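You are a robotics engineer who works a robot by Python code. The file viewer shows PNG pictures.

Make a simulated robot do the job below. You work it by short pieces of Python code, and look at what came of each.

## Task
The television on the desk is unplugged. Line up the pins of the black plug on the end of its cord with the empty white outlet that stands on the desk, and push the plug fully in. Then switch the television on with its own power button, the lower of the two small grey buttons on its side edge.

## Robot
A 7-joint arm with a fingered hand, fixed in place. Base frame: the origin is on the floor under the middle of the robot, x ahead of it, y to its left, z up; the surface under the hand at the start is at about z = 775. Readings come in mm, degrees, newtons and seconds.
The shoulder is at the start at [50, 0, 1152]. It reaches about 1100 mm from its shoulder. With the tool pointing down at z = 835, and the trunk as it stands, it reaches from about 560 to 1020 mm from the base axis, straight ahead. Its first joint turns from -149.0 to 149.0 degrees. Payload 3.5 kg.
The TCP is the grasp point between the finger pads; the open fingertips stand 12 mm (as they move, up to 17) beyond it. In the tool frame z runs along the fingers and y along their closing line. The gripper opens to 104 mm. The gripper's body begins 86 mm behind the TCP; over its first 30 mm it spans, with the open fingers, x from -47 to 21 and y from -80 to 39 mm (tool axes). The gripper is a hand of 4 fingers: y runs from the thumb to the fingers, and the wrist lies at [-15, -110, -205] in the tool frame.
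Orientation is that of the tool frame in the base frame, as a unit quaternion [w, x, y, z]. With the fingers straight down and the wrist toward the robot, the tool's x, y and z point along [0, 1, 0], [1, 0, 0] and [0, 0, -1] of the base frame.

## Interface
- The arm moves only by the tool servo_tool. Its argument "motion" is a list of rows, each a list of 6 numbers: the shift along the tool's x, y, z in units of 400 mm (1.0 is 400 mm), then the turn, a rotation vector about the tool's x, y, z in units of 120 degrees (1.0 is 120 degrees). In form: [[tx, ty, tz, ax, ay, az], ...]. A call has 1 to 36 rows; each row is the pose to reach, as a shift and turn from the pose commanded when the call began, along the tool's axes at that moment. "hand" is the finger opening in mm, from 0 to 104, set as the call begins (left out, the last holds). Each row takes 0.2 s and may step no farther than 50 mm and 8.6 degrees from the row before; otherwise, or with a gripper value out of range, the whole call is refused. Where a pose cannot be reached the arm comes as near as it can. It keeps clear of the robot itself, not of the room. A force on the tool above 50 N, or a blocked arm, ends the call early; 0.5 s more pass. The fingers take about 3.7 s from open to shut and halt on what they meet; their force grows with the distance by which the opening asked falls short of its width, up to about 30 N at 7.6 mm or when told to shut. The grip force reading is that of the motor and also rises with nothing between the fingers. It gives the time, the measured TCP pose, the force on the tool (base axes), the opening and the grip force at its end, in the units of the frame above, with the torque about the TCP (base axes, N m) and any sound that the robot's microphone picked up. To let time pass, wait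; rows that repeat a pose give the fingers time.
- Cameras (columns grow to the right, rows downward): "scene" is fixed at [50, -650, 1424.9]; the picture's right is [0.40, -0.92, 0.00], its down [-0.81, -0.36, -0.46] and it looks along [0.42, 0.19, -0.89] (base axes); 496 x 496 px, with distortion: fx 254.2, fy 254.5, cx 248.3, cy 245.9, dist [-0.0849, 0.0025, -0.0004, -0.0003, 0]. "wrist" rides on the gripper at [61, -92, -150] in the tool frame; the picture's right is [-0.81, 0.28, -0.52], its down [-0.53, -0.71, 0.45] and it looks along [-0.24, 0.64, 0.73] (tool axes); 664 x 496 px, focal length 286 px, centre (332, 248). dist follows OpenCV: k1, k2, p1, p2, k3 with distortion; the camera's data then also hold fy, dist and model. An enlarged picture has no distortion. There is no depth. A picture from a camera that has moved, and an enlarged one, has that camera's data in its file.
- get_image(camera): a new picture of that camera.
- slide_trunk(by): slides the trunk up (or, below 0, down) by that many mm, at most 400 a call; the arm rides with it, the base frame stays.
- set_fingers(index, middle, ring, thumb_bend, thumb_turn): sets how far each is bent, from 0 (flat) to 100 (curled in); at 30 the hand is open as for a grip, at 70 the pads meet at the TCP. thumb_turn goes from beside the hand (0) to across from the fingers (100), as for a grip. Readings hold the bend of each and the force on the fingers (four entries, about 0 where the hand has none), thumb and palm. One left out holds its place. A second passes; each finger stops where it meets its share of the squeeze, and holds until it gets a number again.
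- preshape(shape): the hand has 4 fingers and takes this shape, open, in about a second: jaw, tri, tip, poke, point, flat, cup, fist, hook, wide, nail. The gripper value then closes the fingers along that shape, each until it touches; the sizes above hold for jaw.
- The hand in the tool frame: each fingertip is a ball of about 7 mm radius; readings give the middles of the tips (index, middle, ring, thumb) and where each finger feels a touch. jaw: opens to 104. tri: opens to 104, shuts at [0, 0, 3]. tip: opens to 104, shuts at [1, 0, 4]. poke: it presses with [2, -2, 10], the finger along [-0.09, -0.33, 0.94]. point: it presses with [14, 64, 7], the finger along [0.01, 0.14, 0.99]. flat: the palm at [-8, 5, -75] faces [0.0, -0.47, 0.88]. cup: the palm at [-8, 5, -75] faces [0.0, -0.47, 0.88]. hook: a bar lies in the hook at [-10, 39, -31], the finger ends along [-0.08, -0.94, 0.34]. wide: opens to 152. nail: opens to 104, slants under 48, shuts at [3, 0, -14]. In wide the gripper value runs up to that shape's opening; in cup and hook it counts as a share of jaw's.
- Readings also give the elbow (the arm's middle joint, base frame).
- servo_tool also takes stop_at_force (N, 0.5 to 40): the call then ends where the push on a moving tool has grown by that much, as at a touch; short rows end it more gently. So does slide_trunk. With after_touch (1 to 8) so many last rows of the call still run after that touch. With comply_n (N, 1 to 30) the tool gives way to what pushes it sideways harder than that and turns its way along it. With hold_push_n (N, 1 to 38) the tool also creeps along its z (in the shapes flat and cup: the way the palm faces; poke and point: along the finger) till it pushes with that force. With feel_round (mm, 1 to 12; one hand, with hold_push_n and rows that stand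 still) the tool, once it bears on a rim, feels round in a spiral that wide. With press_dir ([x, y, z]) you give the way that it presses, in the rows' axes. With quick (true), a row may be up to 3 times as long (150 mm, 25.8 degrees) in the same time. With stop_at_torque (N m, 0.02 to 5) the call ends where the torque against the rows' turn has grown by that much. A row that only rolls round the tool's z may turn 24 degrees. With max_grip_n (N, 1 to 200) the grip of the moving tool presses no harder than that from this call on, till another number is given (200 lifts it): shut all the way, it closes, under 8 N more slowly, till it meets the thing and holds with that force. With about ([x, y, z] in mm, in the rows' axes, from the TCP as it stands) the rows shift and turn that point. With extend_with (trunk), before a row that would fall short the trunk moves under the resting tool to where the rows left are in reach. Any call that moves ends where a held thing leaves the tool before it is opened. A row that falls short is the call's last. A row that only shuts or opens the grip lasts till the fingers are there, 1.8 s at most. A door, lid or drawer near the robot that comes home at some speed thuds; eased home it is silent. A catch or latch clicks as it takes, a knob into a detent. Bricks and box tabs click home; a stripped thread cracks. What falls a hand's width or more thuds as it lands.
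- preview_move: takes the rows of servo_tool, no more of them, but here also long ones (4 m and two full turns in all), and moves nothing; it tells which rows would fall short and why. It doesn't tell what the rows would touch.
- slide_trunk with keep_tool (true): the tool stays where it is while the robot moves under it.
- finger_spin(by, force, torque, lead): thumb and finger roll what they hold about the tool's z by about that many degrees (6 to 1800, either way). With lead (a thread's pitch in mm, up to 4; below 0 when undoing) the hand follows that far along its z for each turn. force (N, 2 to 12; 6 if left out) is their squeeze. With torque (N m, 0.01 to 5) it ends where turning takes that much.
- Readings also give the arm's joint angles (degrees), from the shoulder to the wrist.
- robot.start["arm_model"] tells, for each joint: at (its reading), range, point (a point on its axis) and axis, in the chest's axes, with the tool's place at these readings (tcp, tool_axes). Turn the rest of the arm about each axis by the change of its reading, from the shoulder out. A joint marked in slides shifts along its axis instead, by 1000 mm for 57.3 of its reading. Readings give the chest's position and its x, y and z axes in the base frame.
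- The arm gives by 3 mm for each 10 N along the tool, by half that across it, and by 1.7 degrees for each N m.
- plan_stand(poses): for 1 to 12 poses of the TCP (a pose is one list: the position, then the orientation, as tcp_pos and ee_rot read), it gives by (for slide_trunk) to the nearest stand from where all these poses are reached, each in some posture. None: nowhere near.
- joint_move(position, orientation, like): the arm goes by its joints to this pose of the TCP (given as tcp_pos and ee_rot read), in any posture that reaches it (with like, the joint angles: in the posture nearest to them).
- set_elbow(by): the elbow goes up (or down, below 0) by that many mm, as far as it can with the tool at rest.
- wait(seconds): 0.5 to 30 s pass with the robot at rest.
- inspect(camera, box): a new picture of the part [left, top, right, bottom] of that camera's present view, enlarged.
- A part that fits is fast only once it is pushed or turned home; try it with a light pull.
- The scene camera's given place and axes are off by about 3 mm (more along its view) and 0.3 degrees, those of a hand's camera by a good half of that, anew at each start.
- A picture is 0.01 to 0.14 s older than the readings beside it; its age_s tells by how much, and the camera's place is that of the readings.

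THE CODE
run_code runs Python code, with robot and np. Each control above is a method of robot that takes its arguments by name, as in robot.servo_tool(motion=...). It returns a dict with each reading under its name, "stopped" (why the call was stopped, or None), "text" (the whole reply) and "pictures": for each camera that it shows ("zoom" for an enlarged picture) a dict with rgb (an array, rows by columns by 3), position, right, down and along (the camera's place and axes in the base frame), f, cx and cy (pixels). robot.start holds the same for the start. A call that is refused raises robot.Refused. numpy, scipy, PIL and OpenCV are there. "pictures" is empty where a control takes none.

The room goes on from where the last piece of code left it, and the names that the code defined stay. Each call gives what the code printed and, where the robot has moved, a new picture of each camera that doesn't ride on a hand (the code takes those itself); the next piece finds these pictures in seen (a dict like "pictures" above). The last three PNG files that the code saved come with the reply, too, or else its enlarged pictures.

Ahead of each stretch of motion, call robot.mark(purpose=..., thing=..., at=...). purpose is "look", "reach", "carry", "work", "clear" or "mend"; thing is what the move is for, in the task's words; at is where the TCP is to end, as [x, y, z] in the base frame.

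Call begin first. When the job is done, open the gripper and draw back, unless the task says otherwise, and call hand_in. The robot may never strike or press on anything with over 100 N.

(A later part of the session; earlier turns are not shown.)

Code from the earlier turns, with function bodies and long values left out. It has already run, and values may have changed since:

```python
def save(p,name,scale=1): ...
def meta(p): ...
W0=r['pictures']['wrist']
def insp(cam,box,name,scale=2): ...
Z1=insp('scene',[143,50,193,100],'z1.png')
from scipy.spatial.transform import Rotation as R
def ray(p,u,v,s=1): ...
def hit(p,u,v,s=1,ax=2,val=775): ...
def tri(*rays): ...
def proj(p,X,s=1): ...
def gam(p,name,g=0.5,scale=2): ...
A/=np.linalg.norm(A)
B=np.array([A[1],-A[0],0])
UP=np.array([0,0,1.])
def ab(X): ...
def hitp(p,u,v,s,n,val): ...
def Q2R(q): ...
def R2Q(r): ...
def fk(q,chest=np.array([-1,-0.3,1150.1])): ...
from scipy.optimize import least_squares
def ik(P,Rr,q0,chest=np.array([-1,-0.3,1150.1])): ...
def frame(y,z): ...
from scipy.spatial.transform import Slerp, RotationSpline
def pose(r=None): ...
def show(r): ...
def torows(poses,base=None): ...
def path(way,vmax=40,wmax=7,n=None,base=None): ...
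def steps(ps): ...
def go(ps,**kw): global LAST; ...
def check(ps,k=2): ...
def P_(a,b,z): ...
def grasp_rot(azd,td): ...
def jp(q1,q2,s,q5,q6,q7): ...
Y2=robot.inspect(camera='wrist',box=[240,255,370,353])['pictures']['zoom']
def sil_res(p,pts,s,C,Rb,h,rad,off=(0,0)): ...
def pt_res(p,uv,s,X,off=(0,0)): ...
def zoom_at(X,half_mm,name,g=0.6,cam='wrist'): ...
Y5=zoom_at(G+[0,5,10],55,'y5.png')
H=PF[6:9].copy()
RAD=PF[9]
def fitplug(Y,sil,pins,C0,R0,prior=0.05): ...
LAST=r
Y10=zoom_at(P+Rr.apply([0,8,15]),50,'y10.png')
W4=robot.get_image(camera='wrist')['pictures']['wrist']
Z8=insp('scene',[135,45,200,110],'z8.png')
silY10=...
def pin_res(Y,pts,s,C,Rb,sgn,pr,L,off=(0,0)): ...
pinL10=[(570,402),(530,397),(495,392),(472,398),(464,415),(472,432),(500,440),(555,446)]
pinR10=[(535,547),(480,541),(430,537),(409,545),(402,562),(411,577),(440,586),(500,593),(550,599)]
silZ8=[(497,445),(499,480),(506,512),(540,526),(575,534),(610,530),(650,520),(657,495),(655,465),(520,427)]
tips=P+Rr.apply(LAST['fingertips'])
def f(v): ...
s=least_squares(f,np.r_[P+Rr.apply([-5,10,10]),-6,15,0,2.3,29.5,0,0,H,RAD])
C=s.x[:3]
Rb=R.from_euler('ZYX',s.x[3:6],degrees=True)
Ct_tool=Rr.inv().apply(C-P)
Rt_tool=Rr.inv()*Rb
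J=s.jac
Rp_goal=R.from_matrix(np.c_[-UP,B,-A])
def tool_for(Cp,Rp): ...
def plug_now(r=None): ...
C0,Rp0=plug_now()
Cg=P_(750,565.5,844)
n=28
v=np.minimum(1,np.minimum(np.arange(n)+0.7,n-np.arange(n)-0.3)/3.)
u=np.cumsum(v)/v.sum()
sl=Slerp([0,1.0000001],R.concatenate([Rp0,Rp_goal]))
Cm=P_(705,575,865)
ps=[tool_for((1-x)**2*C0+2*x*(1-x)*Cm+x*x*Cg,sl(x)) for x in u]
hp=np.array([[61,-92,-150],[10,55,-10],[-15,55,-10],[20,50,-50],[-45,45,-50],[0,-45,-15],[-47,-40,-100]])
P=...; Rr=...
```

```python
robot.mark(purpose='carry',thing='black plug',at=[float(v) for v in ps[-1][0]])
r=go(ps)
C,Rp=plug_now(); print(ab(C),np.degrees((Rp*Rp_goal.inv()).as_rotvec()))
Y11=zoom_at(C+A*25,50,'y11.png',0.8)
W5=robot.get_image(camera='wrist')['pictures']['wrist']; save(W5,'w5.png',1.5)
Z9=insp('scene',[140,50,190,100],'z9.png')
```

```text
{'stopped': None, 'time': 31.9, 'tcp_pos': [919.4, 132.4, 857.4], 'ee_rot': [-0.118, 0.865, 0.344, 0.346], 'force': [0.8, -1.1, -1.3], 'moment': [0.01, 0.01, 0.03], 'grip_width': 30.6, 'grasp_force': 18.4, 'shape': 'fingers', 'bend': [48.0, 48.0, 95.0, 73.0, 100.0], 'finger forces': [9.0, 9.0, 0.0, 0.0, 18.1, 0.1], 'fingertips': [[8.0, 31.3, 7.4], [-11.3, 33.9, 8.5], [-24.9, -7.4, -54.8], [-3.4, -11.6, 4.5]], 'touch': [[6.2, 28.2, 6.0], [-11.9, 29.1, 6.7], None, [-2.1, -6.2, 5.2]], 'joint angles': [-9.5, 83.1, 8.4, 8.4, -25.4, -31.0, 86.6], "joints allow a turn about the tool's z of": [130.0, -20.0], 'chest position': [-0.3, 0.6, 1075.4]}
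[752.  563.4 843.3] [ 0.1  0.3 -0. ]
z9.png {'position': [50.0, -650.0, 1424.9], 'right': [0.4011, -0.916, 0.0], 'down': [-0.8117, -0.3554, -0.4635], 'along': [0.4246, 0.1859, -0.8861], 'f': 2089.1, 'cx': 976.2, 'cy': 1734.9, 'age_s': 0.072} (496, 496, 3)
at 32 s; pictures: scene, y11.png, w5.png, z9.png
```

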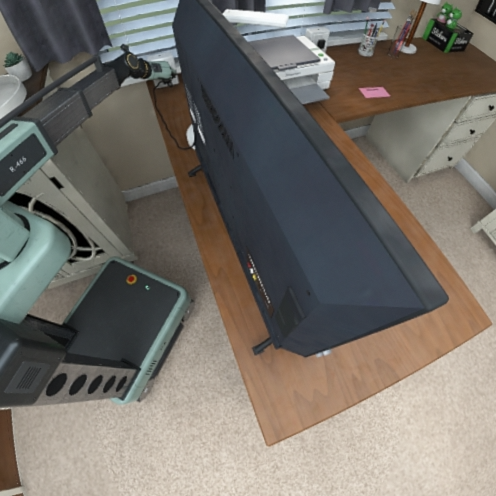

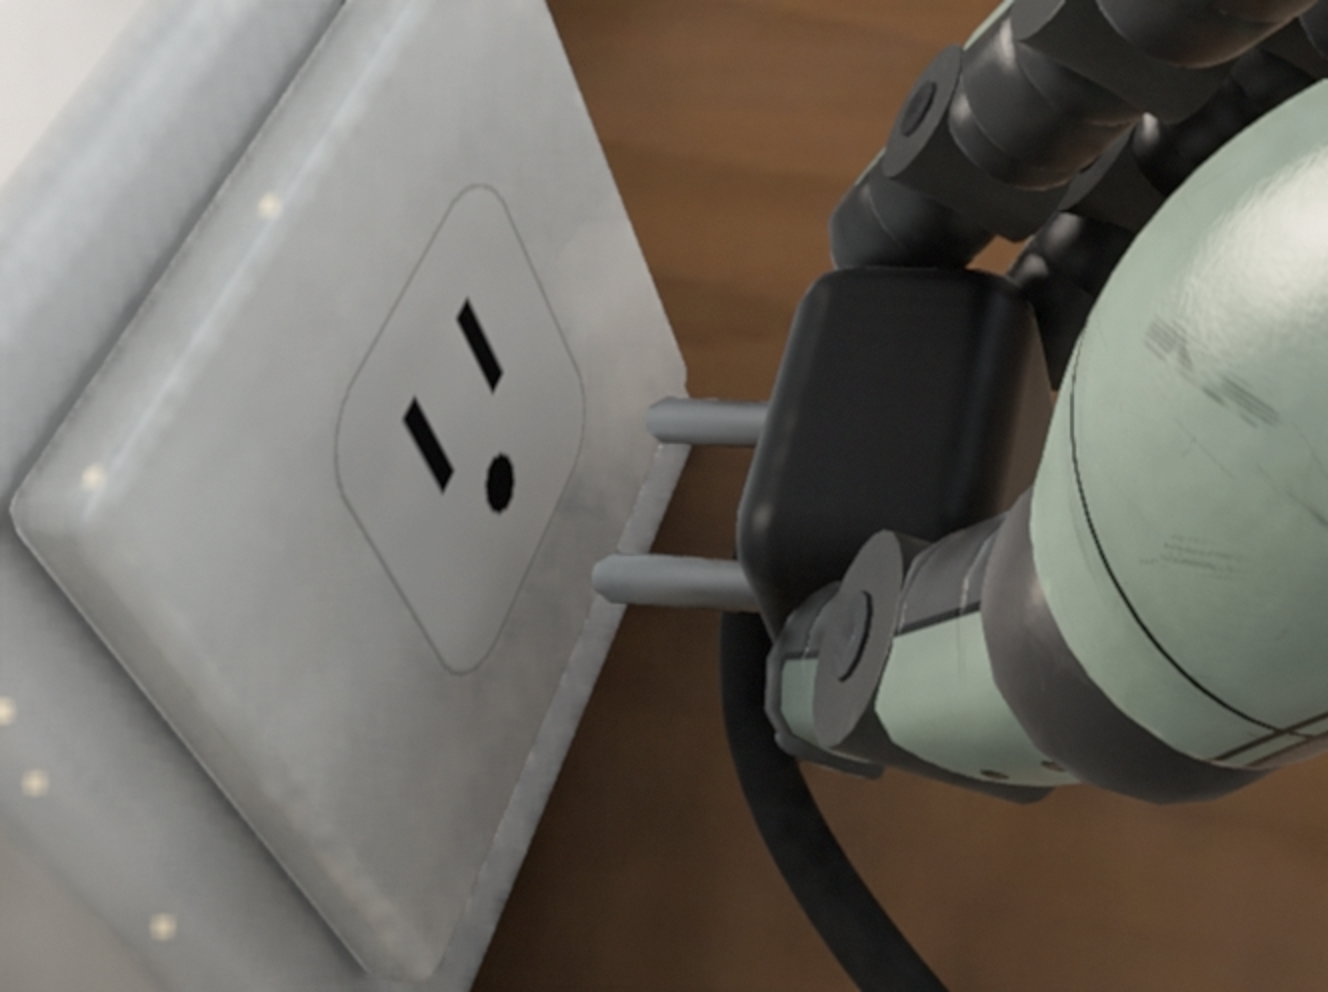

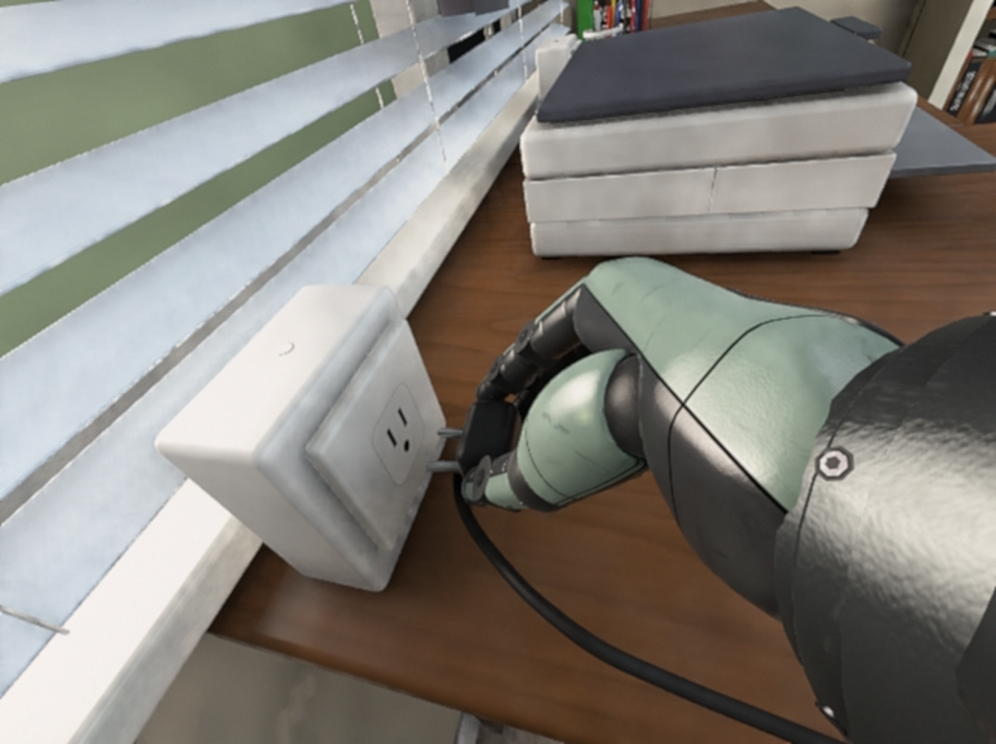

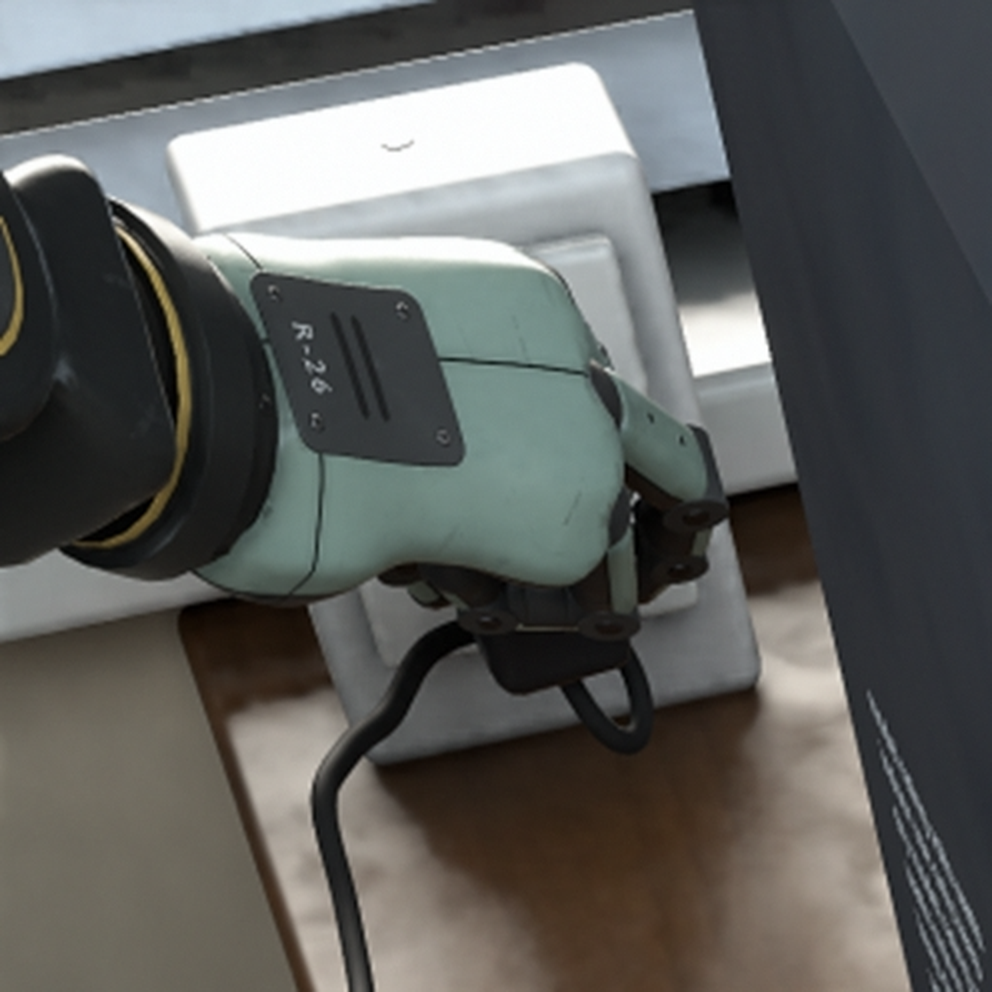

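```python
Y12=zoom_at(C+A*12-B*10-UP*5,28,'y12.png',0.45)
Z10=robot.inspect(camera='scene',box=[154,74,180,100])['pictures']['zoom']; gam(Z10,'z10.png',0.5)
for n,(a_,b_) in dict(sl=((429,444),(666,530)),sr=((480,345),(678,636)),g=((500,483),(559,572))).items():
    X,e=tri(ray(Y11,*a_,2),ray(Y2,*b_,2)); print(n,ab(X),e,ab(hitp(Y11,*a_,2,A,798.5)))
X,e=tri(ray(Y11,500,483,2),ray(Y5,900,288,2)); print(ab(X),e)
# scene offset from outlet features
offS=np.array([453,502])-proj(Z1,X,2)[0]; print(offS)
for uv in [(742,625),(745,720),(790,840),(900,985)]:
    o,d=ray(Y11,*uv,2); best=[]
    cs=np.array([(500,622),(460,632),(420,660),(390,715),(335,765),(323,820),(360,990)],float)
    cs=np.concatenate([np.linspace(cs[i],cs[i+1],20) for i in range(len(cs)-1)])
    res=[tri((o,d),ray(Z9,*(c-offS),2)) for c in cs]; k=int(np.argmin([x[1][0] for x in res])); print(uv,cs[k],ab(res[k][0]),res[k][1])
```

```text
sl [801.1 560.7 849.8] [1.18, 1.18] [798.5 559.2 854. ]
sr [801.1 573.8 849.8] [1.21, 1.21] [798.5 572.  854.2]
g [801.1 567.2 834.7] [1.18, 1.18] [798.5 565.6 839.2]
[801.1 567.5 833.9] [1.32, 1.32]
[25.6 17.3]
(742, 625) [500. 622.] [771.4 558.  825. ] [2.79, 2.79]
(745, 720) [481.1 626.7] [769.3 550.9 823.9] [0.05, 0.05]
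(790, 840) [436.8 648.2] [760.  538.3 825.8] [0.04, 0.04]
(900, 985) [402.6 691.8] [745.8 526.7 825.1] [0.14, 0.14]
at 32 s; pictures: y12.png, z10.png
```

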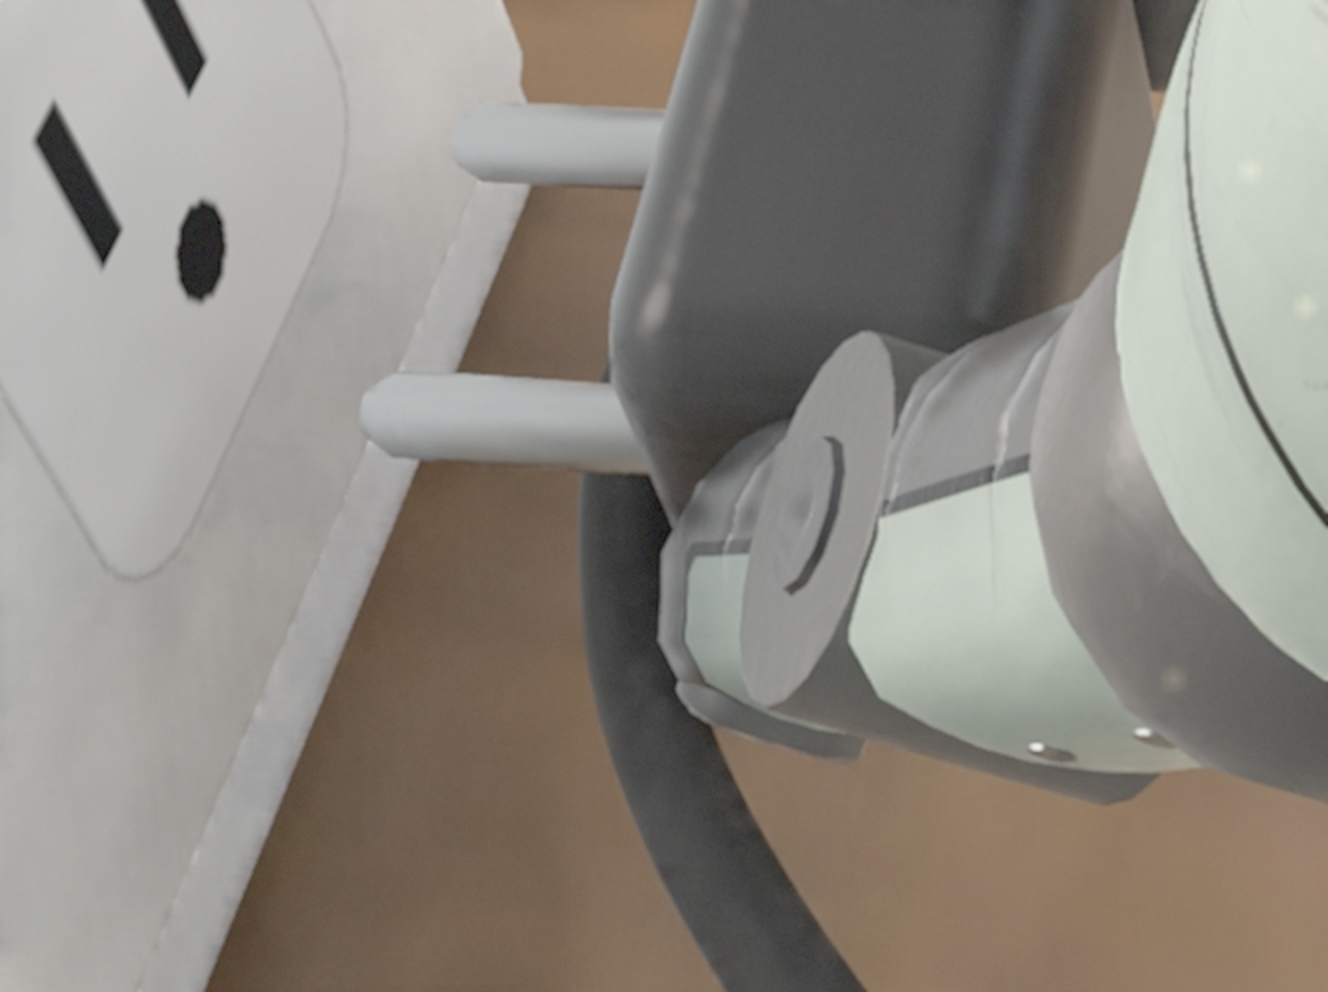

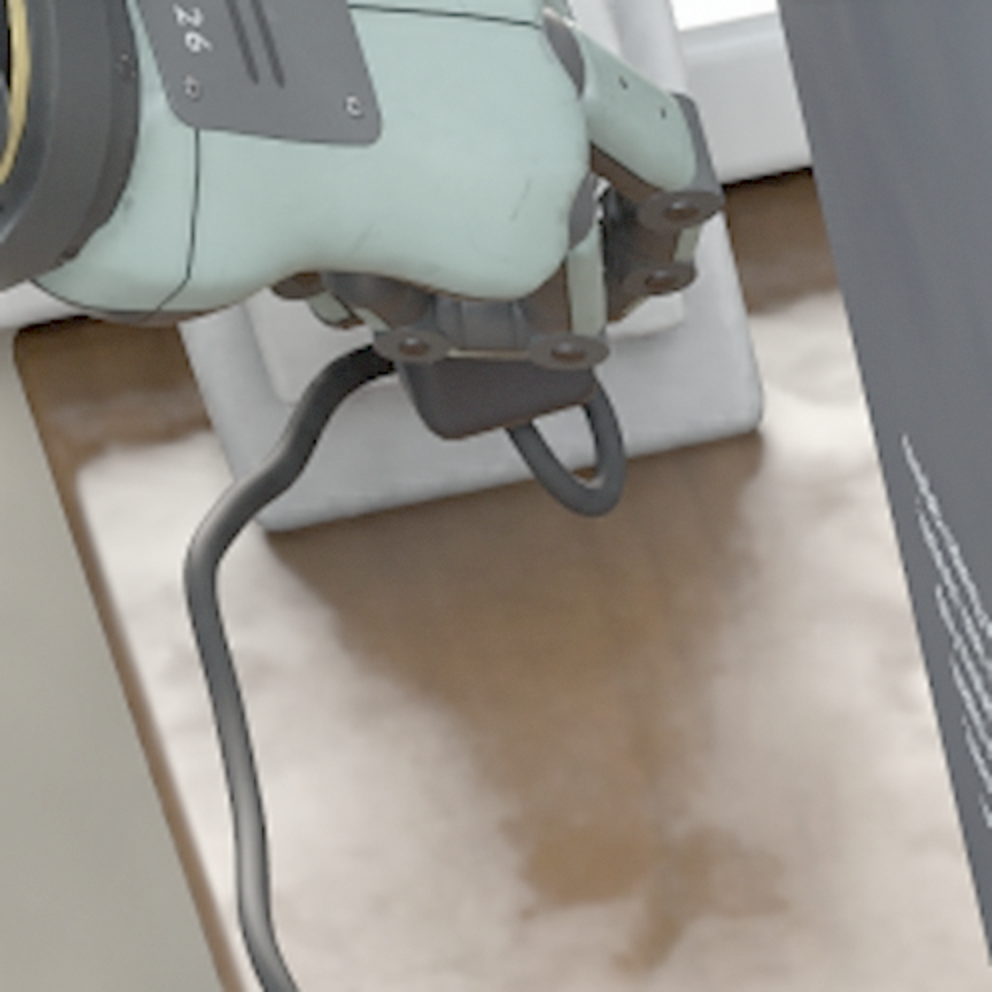

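```python
silY11=[(840,268),(900,267),(975,270),(1010,281),(1032,310),(1052,380),(815,282),(798,315),(768,403),(745,480),(736,530),(745,572),(768,628)]
pinL12=[(660,111),(590,108),(505,103),(468,112),(452,143),(464,170),(520,183),(640,188)]
pinR12=[(605,381),(500,376),(405,372),(372,388),(360,412),(372,441),(410,459),(530,466),(640,474)]
def fit_inhand(Ys,sil,Yp,pL,pR):
    P,Rr=pose(); tips=P+Rr.apply(LAST['fingertips']); C0,R0=plug_now()
    def f(v):
        C=v[:3]; Rb=R0*R.from_rotvec(np.radians(v[3:6])); tp=Rb.inv().apply(tips-C)
        return np.r_[sil_res(Ys,sil,2,C,Rb,v[8:11],v[11]),pin_res(Yp,pL,2,C,Rb,1,v[6],v[7]),pin_res(Yp,pR,2,C,Rb,-1,v[6],v[7]),
          0.3*((tp[0,1]+tp[1,1])/2+tp[3,1]-0.5),0.15*(tp[0,1]-tp[1,1]+0.7),0.7*(v[8:11]-[19.6,17.5,12]),0.7*(v[11]-RAD),0.7*(v[7]-29)]
    s=least_squares(f,np.r_[C0,0,0,0,2.4,29,19.6,17.5,12,RAD]); print(s.x,s.cost)
    J=s.jac; print('sd',np.round(np.sqrt(np.diag(np.linalg.inv(J.T@J)))*0.15,2).tolist())
    C=s.x[:3]; Rb=R0*R.from_rotvec(np.radians(s.x[3:6])); print('tips in plug',Rb.inv().apply(tips-C))
    print('plug ab',ab(C),'rot err (a,b,z)',ab(np.degrees((Rb*Rp_goal.inv()).as_rotvec())),'pin mid',ab(C+Rb.apply([0,0,-31.3])))
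    return Rr.inv().apply(C-P),Rr.inv()*Rb
Ct2,Rt2=fit_inhand(Y11,silY11,Y12,pinL12,pinR12); print(Ct2,Ct_tool)
for n,uv in dict(t1=(352,387),t2=(452,207),r1=(513,209),r2=(575,358),b1=(570,488),b2=(492,645),l1=(347,503),l2=(435,652),s1=(429,444),s2=(480,345),pr1=(548,2),pr2=(684,365),pb1=(655,455),pb2=(440,950)).items(): print(n,ab(hitp(Y11,*uv,2,A,800.8)))
P,Rr=pose(); print(proj(Y11,P+Rr.apply(LAST['fingertips']),2))
```

```text
[930.1 127.9 844.9  -2.9  -1.4   2.    2.4  28.8  19.5  17.6  11.9   5.6] 0.2317965205572702
sd [0.27, 0.11, 0.39, 0.26, 0.46, 0.44, 0.05, 0.17, 0.19, 0.13, 0.09, 0.18]
tips in plug [[-13.1  21.5  -3.9]
 [  1.2  23.    9.4]
 [-34.6 -22.9  59.4]
 [ -7.1 -22.1   2.5]]
plug ab [750.5 564.1 844.9] rot err (a,b,z) [-1.7 -1.5  2.8] pin mid [781.8 562.6 844. ]
[-5.2 10.2 12.7] [-5.2  9.3 14.8]
t1 [800.8 556.3 866.2]
t2 [800.8 579.7 866.5]
r1 [800.8 588.5 857.2]
r2 [800.8 588.  832.8]
b1 [800.8 577.8 821.5]
b2 [800.8 555.8 822.8]
l1 [800.8 548.7 858.1]
l2 [800.8 548.7 832.6]
s1 [800.8 561.5 850.7]
s2 [800.8 574.6 850.9]
pr1 [800.8 608.2 869.7]
pr2 [800.8 607.8 808. ]
pb1 [800.8 594.9 805.6]
pb2 [800.8 529.1 806.4]
[[ 898.3  255.2]
 [1052.1  337.5]
 [1569.4  549.8]
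 [ 879.1  680.5]]
at 32 s; pictures: none, as the robot has not moved
```

```python
Ct_tool,Rt_tool=Ct2,Rt2
tgt=tool_for(P_(796.5-31.3,568.1,844.5),Rp_goal)
robot.mark(purpose='work',thing='line up the plug pins with the outlet and push the plug in',at=[float(v) for v in tgt[0]+A*23])
r=go(path([tgt],n=6),stop_at_force=5)
C,Rp=plug_now(); print(ab(C+Rp.apply([0,0,-31.3])),ab(np.degrees((Rp*Rp_goal.inv()).as_rotvec())))
Y13=zoom_at(C+A*15,36,'y13.png',0.7)
```

```text
{'stopped': None, 'time': 33.5, 'tcp_pos': [933.8, 137.1, 856.7], 'ee_rot': [-0.128, 0.869, 0.319, 0.355], 'force': [-0.4, 0.1, -1.1], 'moment': [0.0, 0.03, 0.03], 'grip_width': 30.6, 'grasp_force': 17.8, 'shape': 'fingers', 'bend': [48.0, 48.0, 95.0, 73.0, 100.0], 'finger forces': [8.9, 9.0, 0.0, 0.0, 18.0, 0.0], 'fingertips': [[8.0, 31.3, 7.4], [-11.3, 33.9, 8.5], [-24.9, -7.4, -54.8], [-3.4, -11.6, 4.5]], 'touch': [[7.2, 28.7, 6.0], [-12.8, 29.6, 7.3], None, [-1.7, -6.7, 5.3]], 'joint angles': [-10.1, 83.2, 8.9, 8.9, -27.3, -32.0, 91.8], "joints allow a turn about the tool's z of": [120.0, -20.0], 'chest position': [-0.3, 0.6, 1075.4]}
[795.3 570.5 844.1] [-0.1  0.1  0.5]
at 34 s; pictures: scene, y13.png
```

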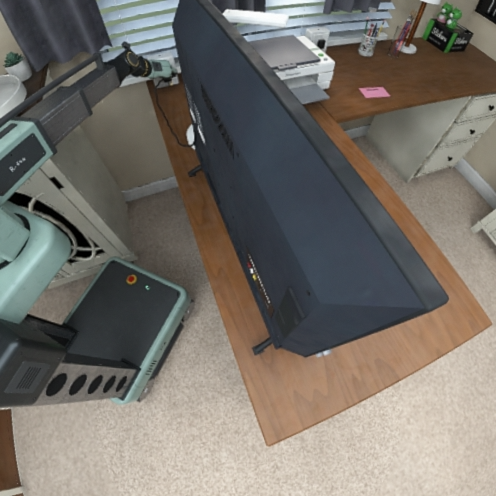

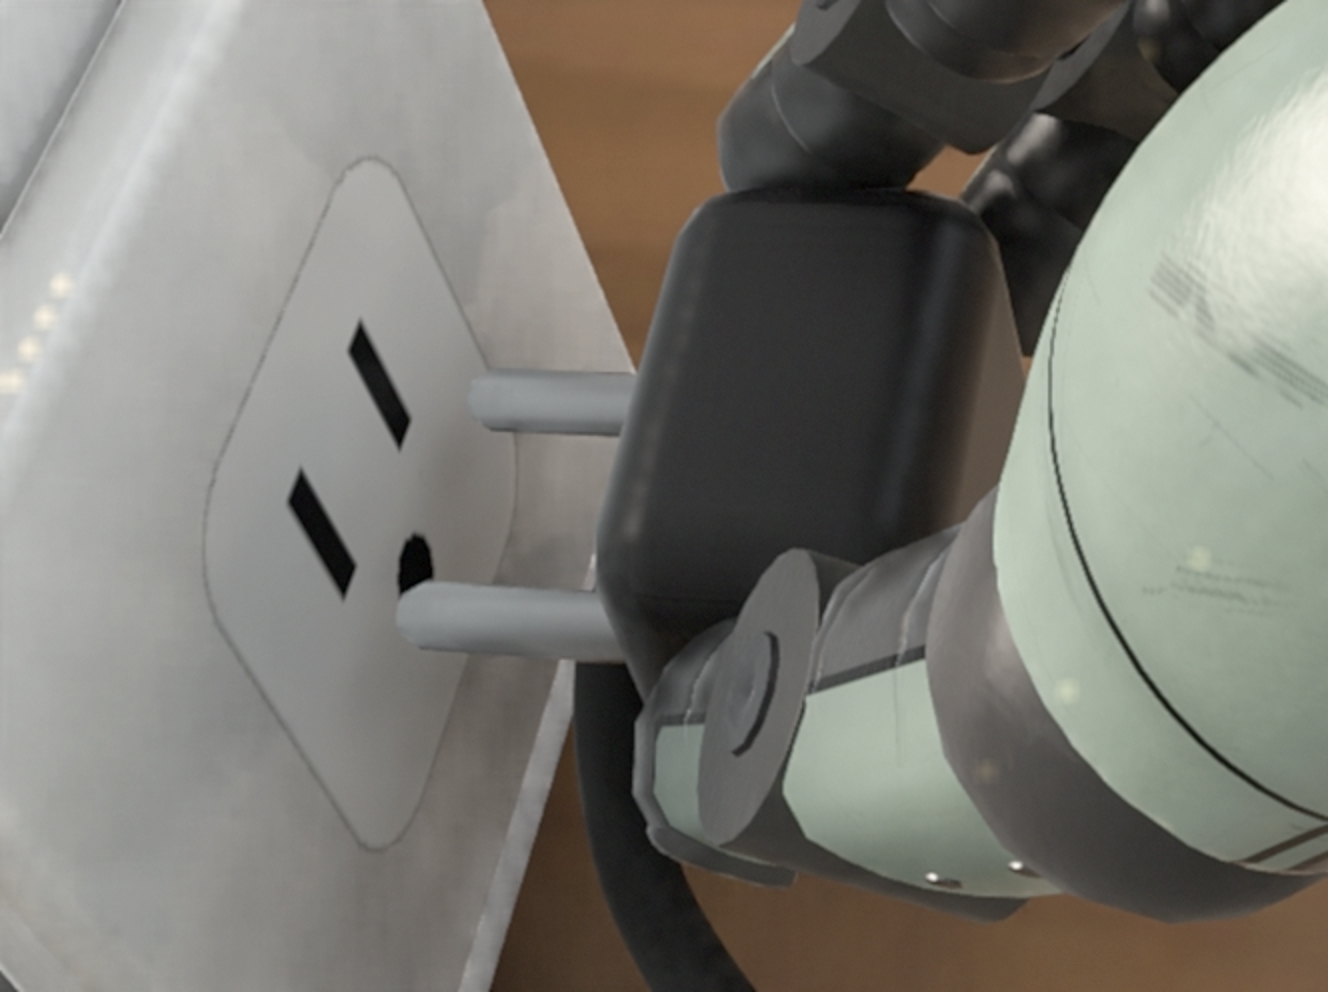

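```python
for n,(uv,uv0) in dict(s1=((322,534),(429,444)),s2=((380,385),(480,345)),g=((415,570),(500,483))).items():
    X,e=tri(ray(Y13,*uv,2),ray(Y11,*uv0,2)); print(n,ab(hitp(Y13,*uv,2,A,800.8)),ab(X),e)
print(proj(Y13,[C+Rp.apply([0,9.5*s,-28.8]) for s in (1,-1)],2))
```

```text
s1 [800.8 561.2 851.7] [805.2 565.9 844.4] [0.03, 0.03]
s2 [800.8 574.3 851.9] [805.3 579.7 844.4] [0.06, 0.06]
g [800.8 568.  837.1] [807.5 575.3 825. ] [0.25, 0.25]
[[530.6 391.9]
 [458.  605.2]]
at 34 s; pictures: none, as the robot has not moved
```

```python
r=robot.get_image(camera='wrist'); show(r)
for Y in (Y10,Y11,Y12,Y13):
    P,Rr=Y['tcp']; print(Rr.inv().apply(np.array(Y['position'])-P), np.round(Rr.inv().apply(Y['along']),4).tolist(), Y['position'],Y['age_s'])
print(r['pictures']['wrist']['position'])
```

```text
{'stopped': None, 'taken': ''}
[  60.   -92.  -147.8] [-0.2414, 0.6458, 0.7244] [783.2   0.5 970.6] 0.022
[  61.3  -91.4 -149.5] [-0.2419, 0.6449, 0.7249] [ 812.3  165.  1005.5] 0.042
[  61.3  -91.4 -149.5] [-0.2419, 0.6449, 0.7249] [ 812.3  165.  1005.5] 0.042
[  62.8  -93.4 -148.9] [-0.2408, 0.6469, 0.7235] [ 827.9  170.7 1006.7] 0.043
[ 827.9  170.7 1006.7]
at 34 s; pictures: none, as the robot has not moved
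```

```python
def camR(p): return R.from_matrix(np.c_[p['right'],p['down'],p['along']])
P0,R0=pose(robot.start); CAMP=R0.inv().apply(np.array(W0['position'])-P0); CAMR=R0.inv()*camR(W0); print(CAMP)
def tool_from(p):
    Rr=camR(p)*CAMR.inv(); return np.array(p['position'])-Rr.apply(CAMP),Rr
def settle():
    p=robot.get_image(camera='wrist')['pictures']['wrist']; P,Rr=tool_from(p); LAST['tcp_pos']=P.tolist(); LAST['ee_rot']=R2Q(Rr)
P,Rr=Y11['tcp']; Cw=P+Rr.apply(Ct2); Rw=Rr*Rt2
P,Rr=tool_from(Y11); Ct_tool=Rr.inv().apply(Cw-P); Rt_tool=Rr.inv()*Rw; print(Ct_tool)
settle(); C,Rp=plug_now(); print(ab(C+Rp.apply([0,0,-31.3])),ab(np.degrees((Rp*Rp_goal.inv()).as_rotvec())))
print(proj(Y13,[C+Rp.apply([0,9.5*s,-28.8]) for s in (1,-1)],2))
```

```text
[  62.1  -91.3 -150.1]
[-4.5  9.9 12.4]
[797.  569.1 845. ] [-0.2  0.2  0.4]
[[501.1 397.9]
 [426.1 613.1]]
at 34 s; pictures: none, as the robot has not moved
```

```python
def status():
    settle(); C,Rp=plug_now(); print('pins',ab(C+Rp.apply([0,0,-31.3])),'rot',ab(np.degrees((Rp*Rp_goal.inv()).as_rotvec())),'F',ab(LAST['force'])); return C,Rp
ps=[tool_for(P_(a-31.3,567.8,845.3),Rp_goal) for a in (798,799.5,801,802.5,804,805.5,807,808.5)]
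r=go(ps,stop_at_force=4)
C,Rp=status()
Y14=zoom_at(C+A*15,36,'y14.png',0.7)
```

```text
{'stopped': "stopped in row 7: the force on the tool changed by as much as was asked; the commanded pose now lies on the row's line, as far along as the tool got", 'time': 35.4, 'tcp_pos': [935.1, 142.4, 857.4], 'ee_rot': [-0.125, 0.872, 0.316, 0.353], 'force': [-1.5, -0.6, -1.3], 'moment': [-0.01, 0.01, 0.02], 'grip_width': 30.7, 'grasp_force': 17.4, 'shape': 'fingers', 'bend': [48.0, 47.0, 95.0, 73.0, 100.0], 'finger forces': [8.7, 9.2, 0.0, 0.0, 17.8, 0.0], 'fingertips': [[8.0, 31.3, 7.4], [-11.1, 35.1, 6.9], [-24.9, -7.4, -54.8], [-4.4, -12.5, 5.2]], 'touch': [[6.6, 27.6, 6.2], [-11.8, 30.0, 5.9], None, [-3.9, -7.6, 4.4]], 'joint angles': [-10.5, 83.5, 9.0, 9.0, -28.1, -33.1, 92.7], "joints allow a turn about the tool's z of": [120.0, -20.0], 'chest position': [-0.4, 0.5, 1075.4], 'stopped in row 7': "the force on the tool changed by as much as was asked; the commanded pose now lies on the row's line, as far along as the tool got"}
pins [799.5 568.6 844.6] rot [ 0.  -0.4 -0.2] F [-1.5 -0.6 -1.3]
at 35 s; pictures: scene, y14.png
```

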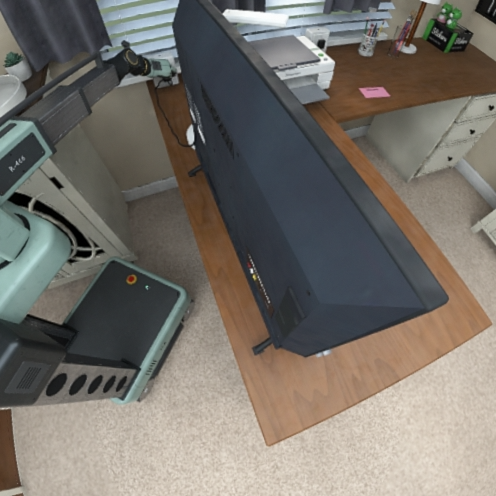

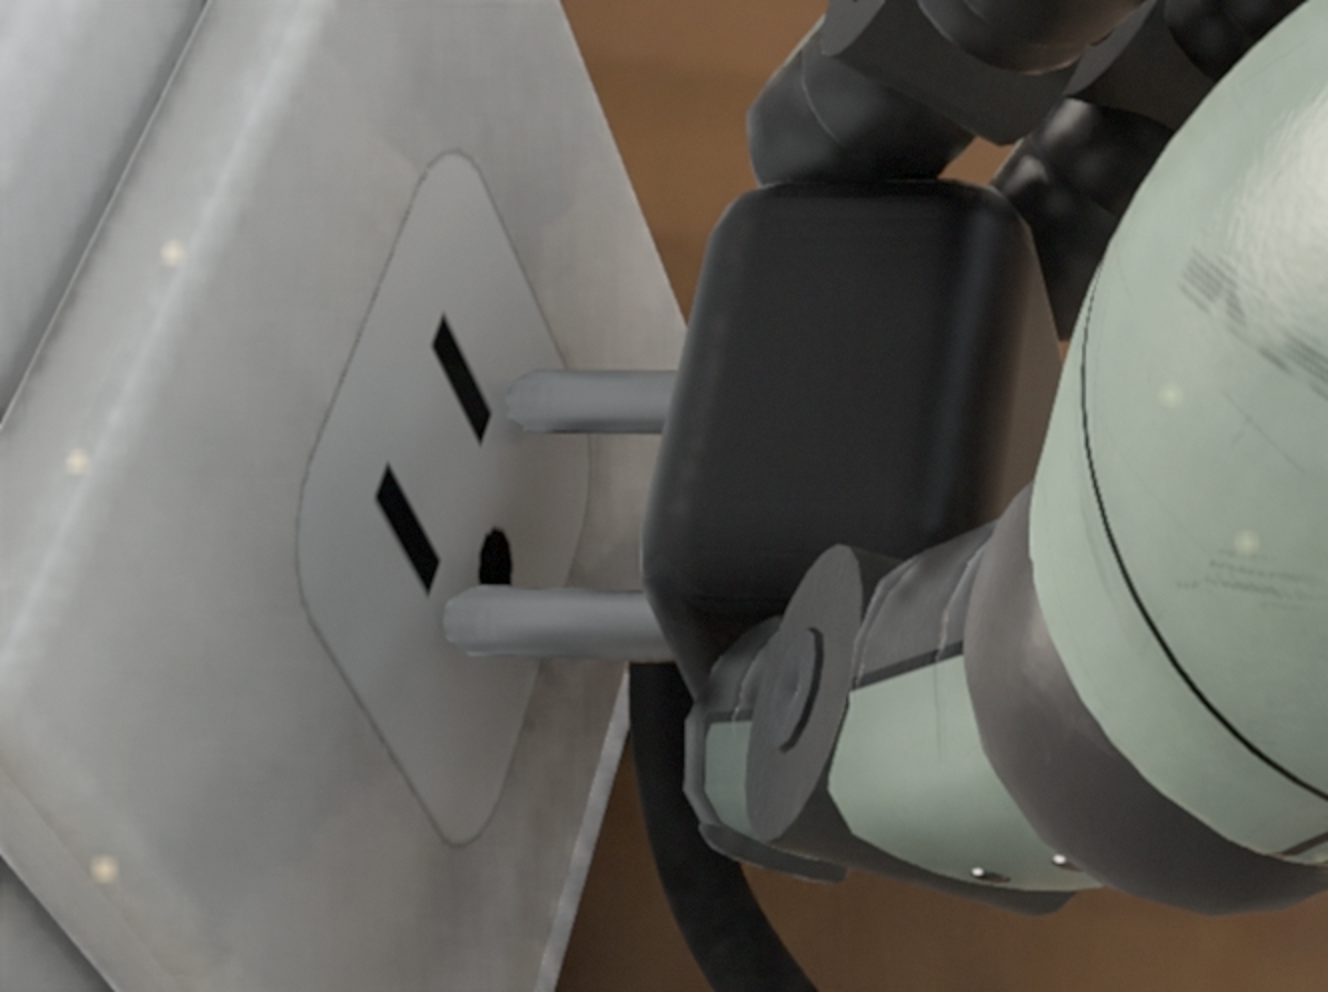

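```python
for a in (798,799):
    q={n:ab(hitp(Y14,*uv,2,A,a)) for n,uv in dict(s1=(408,529),s2=(462,379),g=(496,563),p1=(447,620),p2=(509,405)).items()}
    print(a,q,'pins-slots',(q['p1']+q['p2']-q['s1']-q['s2'])/2)
silY14=[(765,185),(850,180),(940,179),(990,188),(1025,222),(1058,330),(735,203),(710,250),(673,370),(648,500),(641,570),(655,622),(688,690)]
pL=[(670,371),(600,370),(545,370),(517,380),(505,405),(517,426),(550,433),(650,434)]
pR=[(638,592),(560,589),(485,586),(455,597),(443,620),(453,645),(490,656),(580,659),(665,662)]
Ct3,Rt3=fit_inhand(Y14,silY14,Y14,pL,pR)
```

```text
798 {'s1': array([798. , 559.5, 853.3]), 's2': array([798. , 572.3, 853.4]), 'g': array([798. , 566.3, 838.7]), 'p1': array([798. , 558.6, 843.2]), 'p2': array([798. , 576.1, 845.1])} pins-slots [ 0.   1.4 -9.2]
799 {'s1': array([799. , 560.7, 851.4]), 's2': array([799. , 573.7, 851.6]), 'g': array([799. , 567.6, 836.7]), 'p1': array([799. , 559.7, 841.2]), 'p2': array([799. , 577.5, 843.2])} pins-slots [ 0.   1.4 -9.3]
[945.2 136.4 844.5  -1.9  -0.6   1.2   2.4  28.7  19.6  17.7  11.9   5.6] 0.3369038297250167
sd [0.26, 0.11, 0.4, 0.26, 0.46, 0.44, 0.05, 0.17, 0.19, 0.13, 0.09, 0.18]
tips in plug [[-12.3  22.1  -3.6]
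 [  0.8  23.9  10.6]
 [-34.1 -24.1  58.4]
 [ -6.  -22.8   1.3]]
plug ab [767.2 568.6 844.5] rot err (a,b,z) [-1.2 -1.   1.7] pin mid [798.5 567.7 843.9]
at 35 s; pictures: none, as the robot has not moved
```

```python
Ct_tool,Rt_tool=Ct3,Rt3
ps=[tool_for(P_(a-31.3,b,z),Rp_goal) for a,b,z in [(796.5,567.4,844.6),(796,566.6,846.1),(797,566.6,846.1),(798,566.6,846.1),(799.5,566.6,846.1),(801,566.6,846.1),(803,566.6,846.1),(805,566.6,846.1),(807,566.6,846.1)]]
r=go(ps,stop_at_force=6)
C,Rp=status()
Y15=zoom_at(C+A*15,36,'y15.png',0.7)
```

```text
{'stopped': None, 'time': 37.6, 'tcp_pos': [937.7, 147.9, 859.6], 'ee_rot': [-0.132, 0.876, 0.297, 0.357], 'force': [-3.8, -4.0, 0.6], 'moment': [-0.06, 0.03, -0.06], 'grip_width': 30.6, 'grasp_force': 18.4, 'shape': 'fingers', 'bend': [48.0, 47.0, 95.0, 73.0, 100.0], 'finger forces': [9.5, 9.5, 0.0, 0.0, 18.3, 0.1], 'fingertips': [[8.0, 31.3, 7.4], [-11.1, 35.1, 6.9], [-24.9, -7.4, -54.8], [-4.4, -12.5, 5.2]], 'touch': [[6.7, 28.4, 5.3], [-11.6, 29.9, 7.6], None, [-4.1, -6.8, 4.9]], 'joint angles': [-11.1, 83.7, 9.1, 9.1, -29.1, -34.2, 96.1], "joints allow a turn about the tool's z of": [120.0, -30.0], 'chest position': [-0.6, 0.3, 1075.4]}
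pins [805.3 565.1 846.2] rot [ 0.1  0.  -0. ] F [-5.5  0.2  0.6]
at 38 s; pictures: scene, y15.png
```

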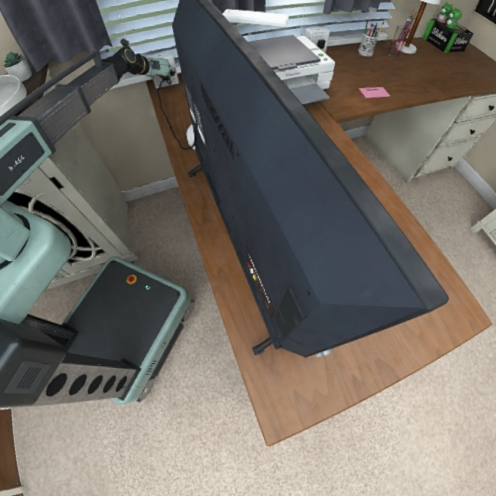

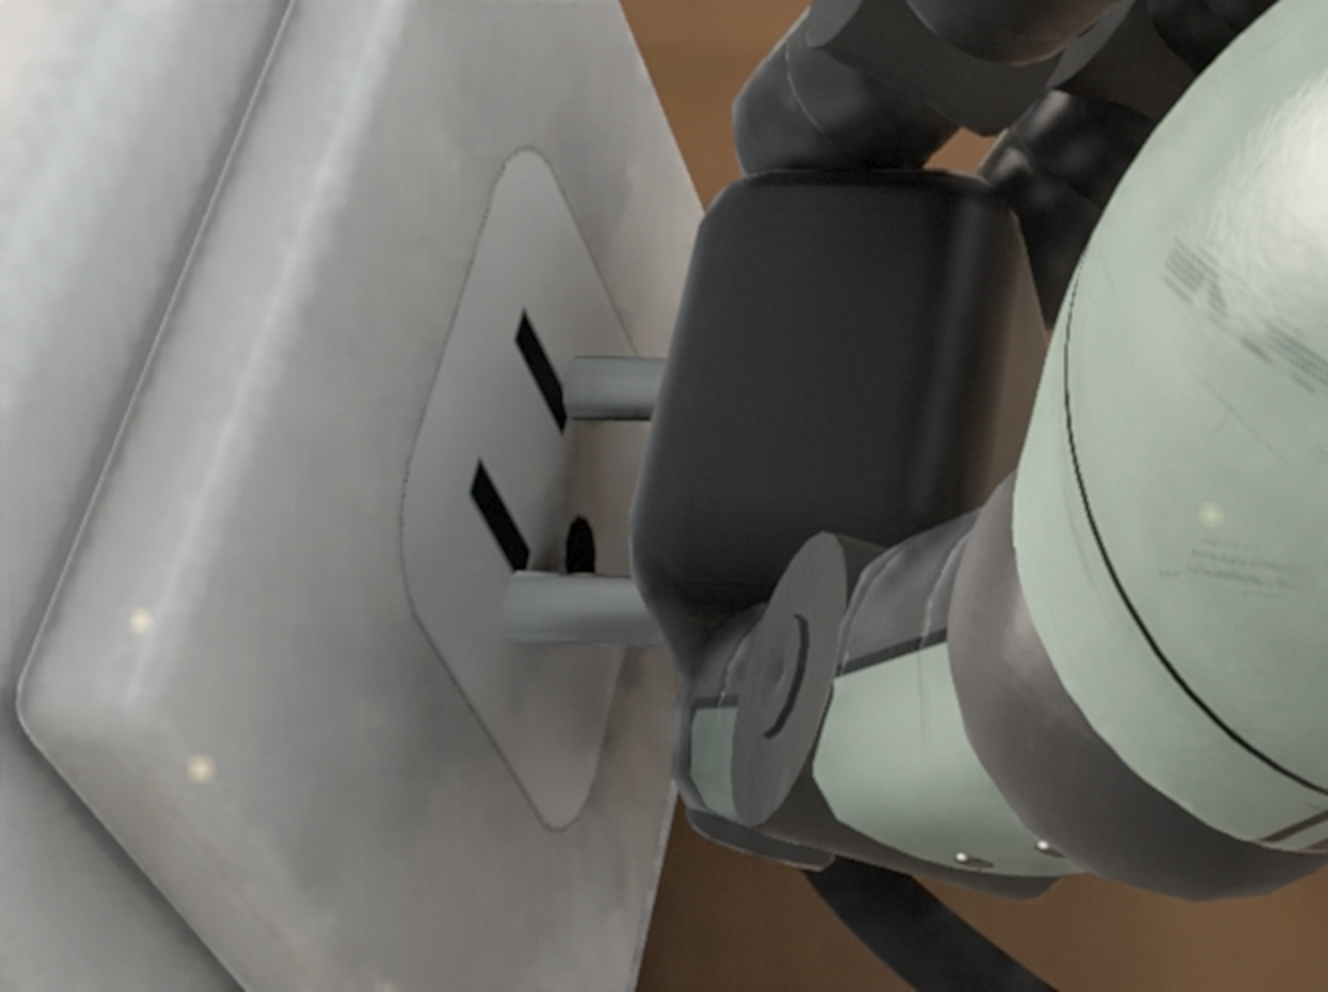

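```python
P,Rr=pose()
ps=[(P+A*d,Rr) for d in (2,4,6,8,10,12,13.5,15,16.5,18)]
r=go(ps,stop_at_force=18)
C,Rp=status()
Y16=zoom_at(C+A*10,36,'y16.png',0.6)
```

```text
{'stopped': None, 'time': 39.9, 'tcp_pos': [946.7, 154.6, 862.1], 'ee_rot': [-0.131, 0.878, 0.294, 0.355], 'force': [-13.7, -13.0, 4.0], 'moment': [-0.07, 0.17, -0.22], 'grip_width': 30.7, 'grasp_force': 19.7, 'shape': 'fingers', 'bend': [47.0, 47.0, 95.0, 73.0, 100.0], 'finger forces': [9.6, 9.4, 0.1, 0.0, 21.0, 0.1], 'fingertips': [[7.4, 33.1, 7.3], [-12.1, 35.5, 6.9], [-24.9, -7.4, -54.8], [-6.5, -10.5, 4.0]], 'touch': [[6.3, 27.8, 4.9], [-12.7, 31.3, 7.6], None, [-6.1, -6.2, 3.4]], 'joint angles': [-11.7, 83.9, 9.4, 9.4, -29.9, -35.2, 97.1], "joints allow a turn about the tool's z of": [110.0, -30.0], 'chest position': [-1.7, -1.0, 1075.9]}
pins [816.2 566.1 849.2] rot [ 0.1 -0.2 -0.5] F [-18.9  -0.4   4. ]
at 40 s; pictures: scene, y16.png
```

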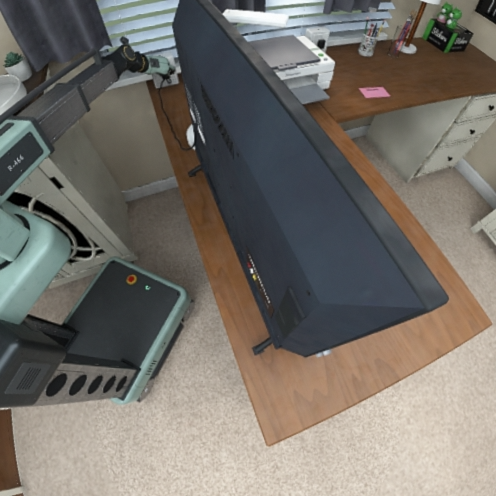

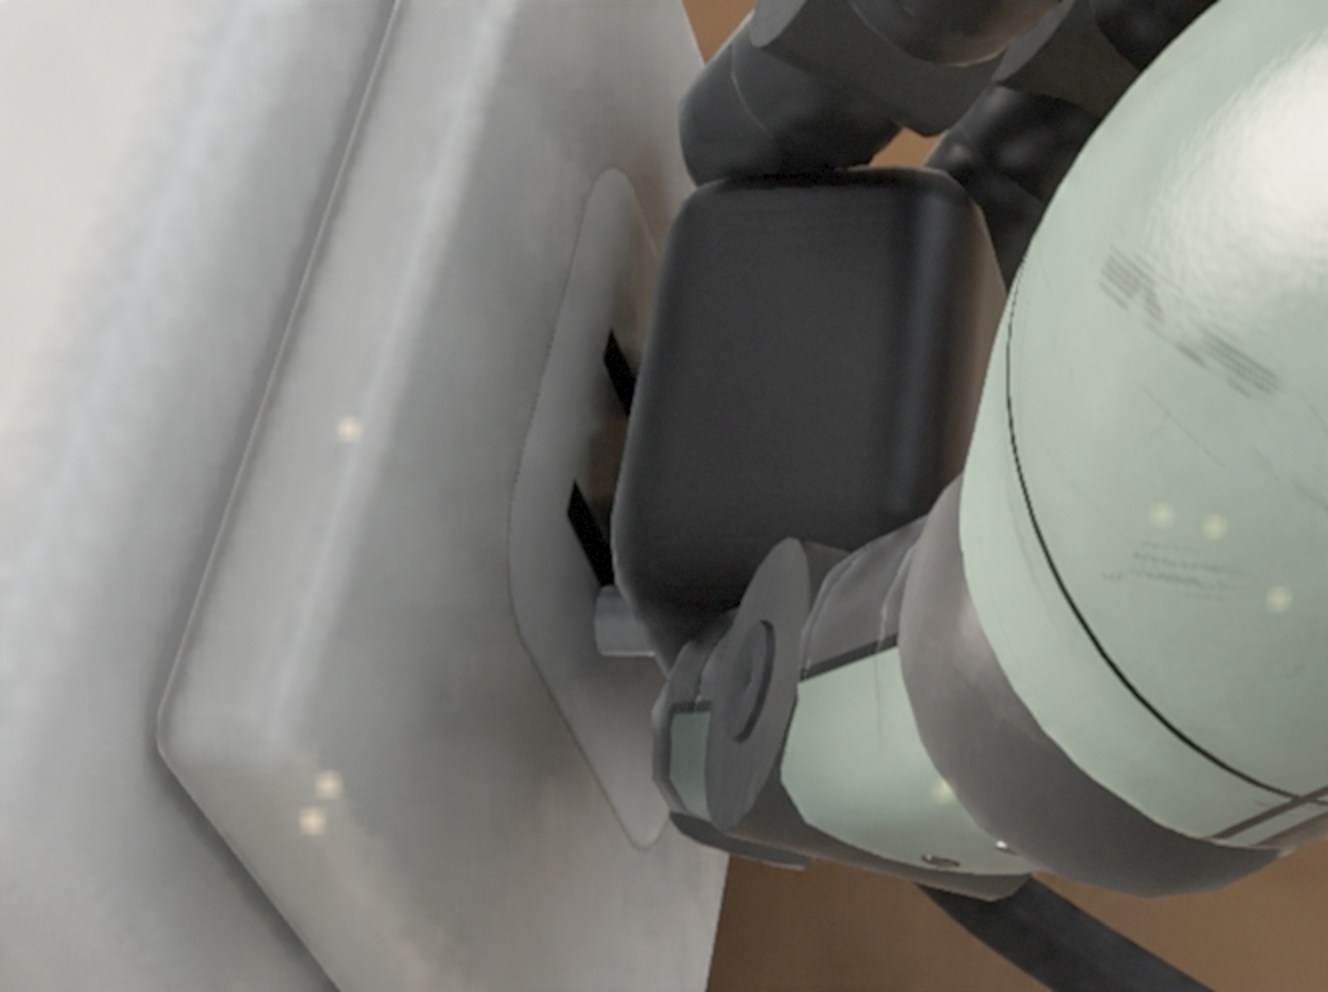

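```python
HH=np.array([19.6,17.6,11.9])
def fit_seat(Y,sil,pinR,slot):
    C0,R0=plug_now(); S=hitp(Y,*slot,2,A,798.6); print('slot top',ab(S))
    def f(v):
        C=v[:3]; Rb=Rp_goal*R.from_rotvec(np.radians(v[3:6])); n=Rb.apply([0,0,-1]); E=C+n*(798.6-C@A)/(n@A)
        return np.r_[sil_res(Y,sil,2,C,Rb,HH,RAD),pin_res(Y,pinR,2,C,Rb,-1,2.4,28.8),0.6*(ab(E-S)[1:]-[6.5,-12.3]),0.1*v[5]]
    s=least_squares(f,np.r_[C0,0,0,0]); C=s.x[:3]; Rb=Rp_goal*R.from_rotvec(np.radians(s.x[3:6]))
    P,Rr=pose(); tips=P+Rr.apply(LAST['fingertips'])
    print('cost',s.cost,'C',ab(C),'gap',798.6-C@A-HH[2],'rot',ab(np.degrees((Rb*Rp_goal.inv()).as_rotvec()))); print('tips',Rb.inv().apply(tips-C))
    return C,Rb
silY16=[(715,182),(800,173),(900,167),(945,173),(978,205),(1003,280),(683,202),(665,248),(640,370),(618,475),(610,545),(620,590),(662,660)]
fit_seat(Y16,silY16,[(610,587),(610,656),(650,657)],(571,497))
```

```text
slot top [798.6 559.8 858.8]
cost 0.13815484821169388 C [781.6 566.9 848. ] gap 5.121989525847971 rot [ 0.5 -4.2  1.1]
tips [[-13.8  22.8  -4.7]
 [  0.6  22.9   8.6]
 [-31.4 -26.9  56.6]
 [ -6.5 -22.2   0.4]]
at 40 s; pictures: none, as the robot has not moved
```

```python
P,Rr=pose(); Cg_=P+Rr.apply([-3,12,5])
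ps=[]
for k in np.linspace(1/7,1,7):
    dR=R.from_rotvec(B*np.radians(2.0*k)); ps.append((Cg_+dR.apply(P-Cg_)+A*7.5*k-UP*1.5*k,dR*Rr))
r=go(ps,stop_at_force=14)
C,Rp=status()
Y17=zoom_at(C+A*10,36,'y17.png',0.6)
```

```text
{'stopped': None, 'time': 42.1, 'tcp_pos': [953.2, 156.6, 863.0], 'ee_rot': [-0.134, 0.872, 0.285, 0.373], 'force': [-13.5, -21.8, 3.8], 'moment': [-0.32, -0.16, -0.46], 'grip_width': 32.6, 'grasp_force': 16.2, 'shape': 'fingers', 'bend': [51.0, 50.0, 95.0, 66.0, 100.0], 'finger forces': [20.1, 5.2, 0.0, 0.1, 6.8, 0.1], 'fingertips': [[5.3, 27.9, 7.3], [-11.9, 30.9, 7.3], [-24.9, -7.4, -54.8], [-3.7, -18.3, 3.9]], 'touch': [[8.3, 29.8, 13.5], [-13.3, 25.6, 7.4], None, [-1.7, -17.5, 10.0]], 'joint angles': [-11.8, 83.5, 9.5, 9.5, -31.5, -33.6, 100.2], "joints allow a turn about the tool's z of": [110.0, -30.0], 'chest position': [-1.6, -1.8, 1075.1]}
pins [822.4 571.3 849.2] rot [-0.   1.9 -1.3] F [-24.9   6.    3.8]
at 42 s; pictures: scene, y17.png
```

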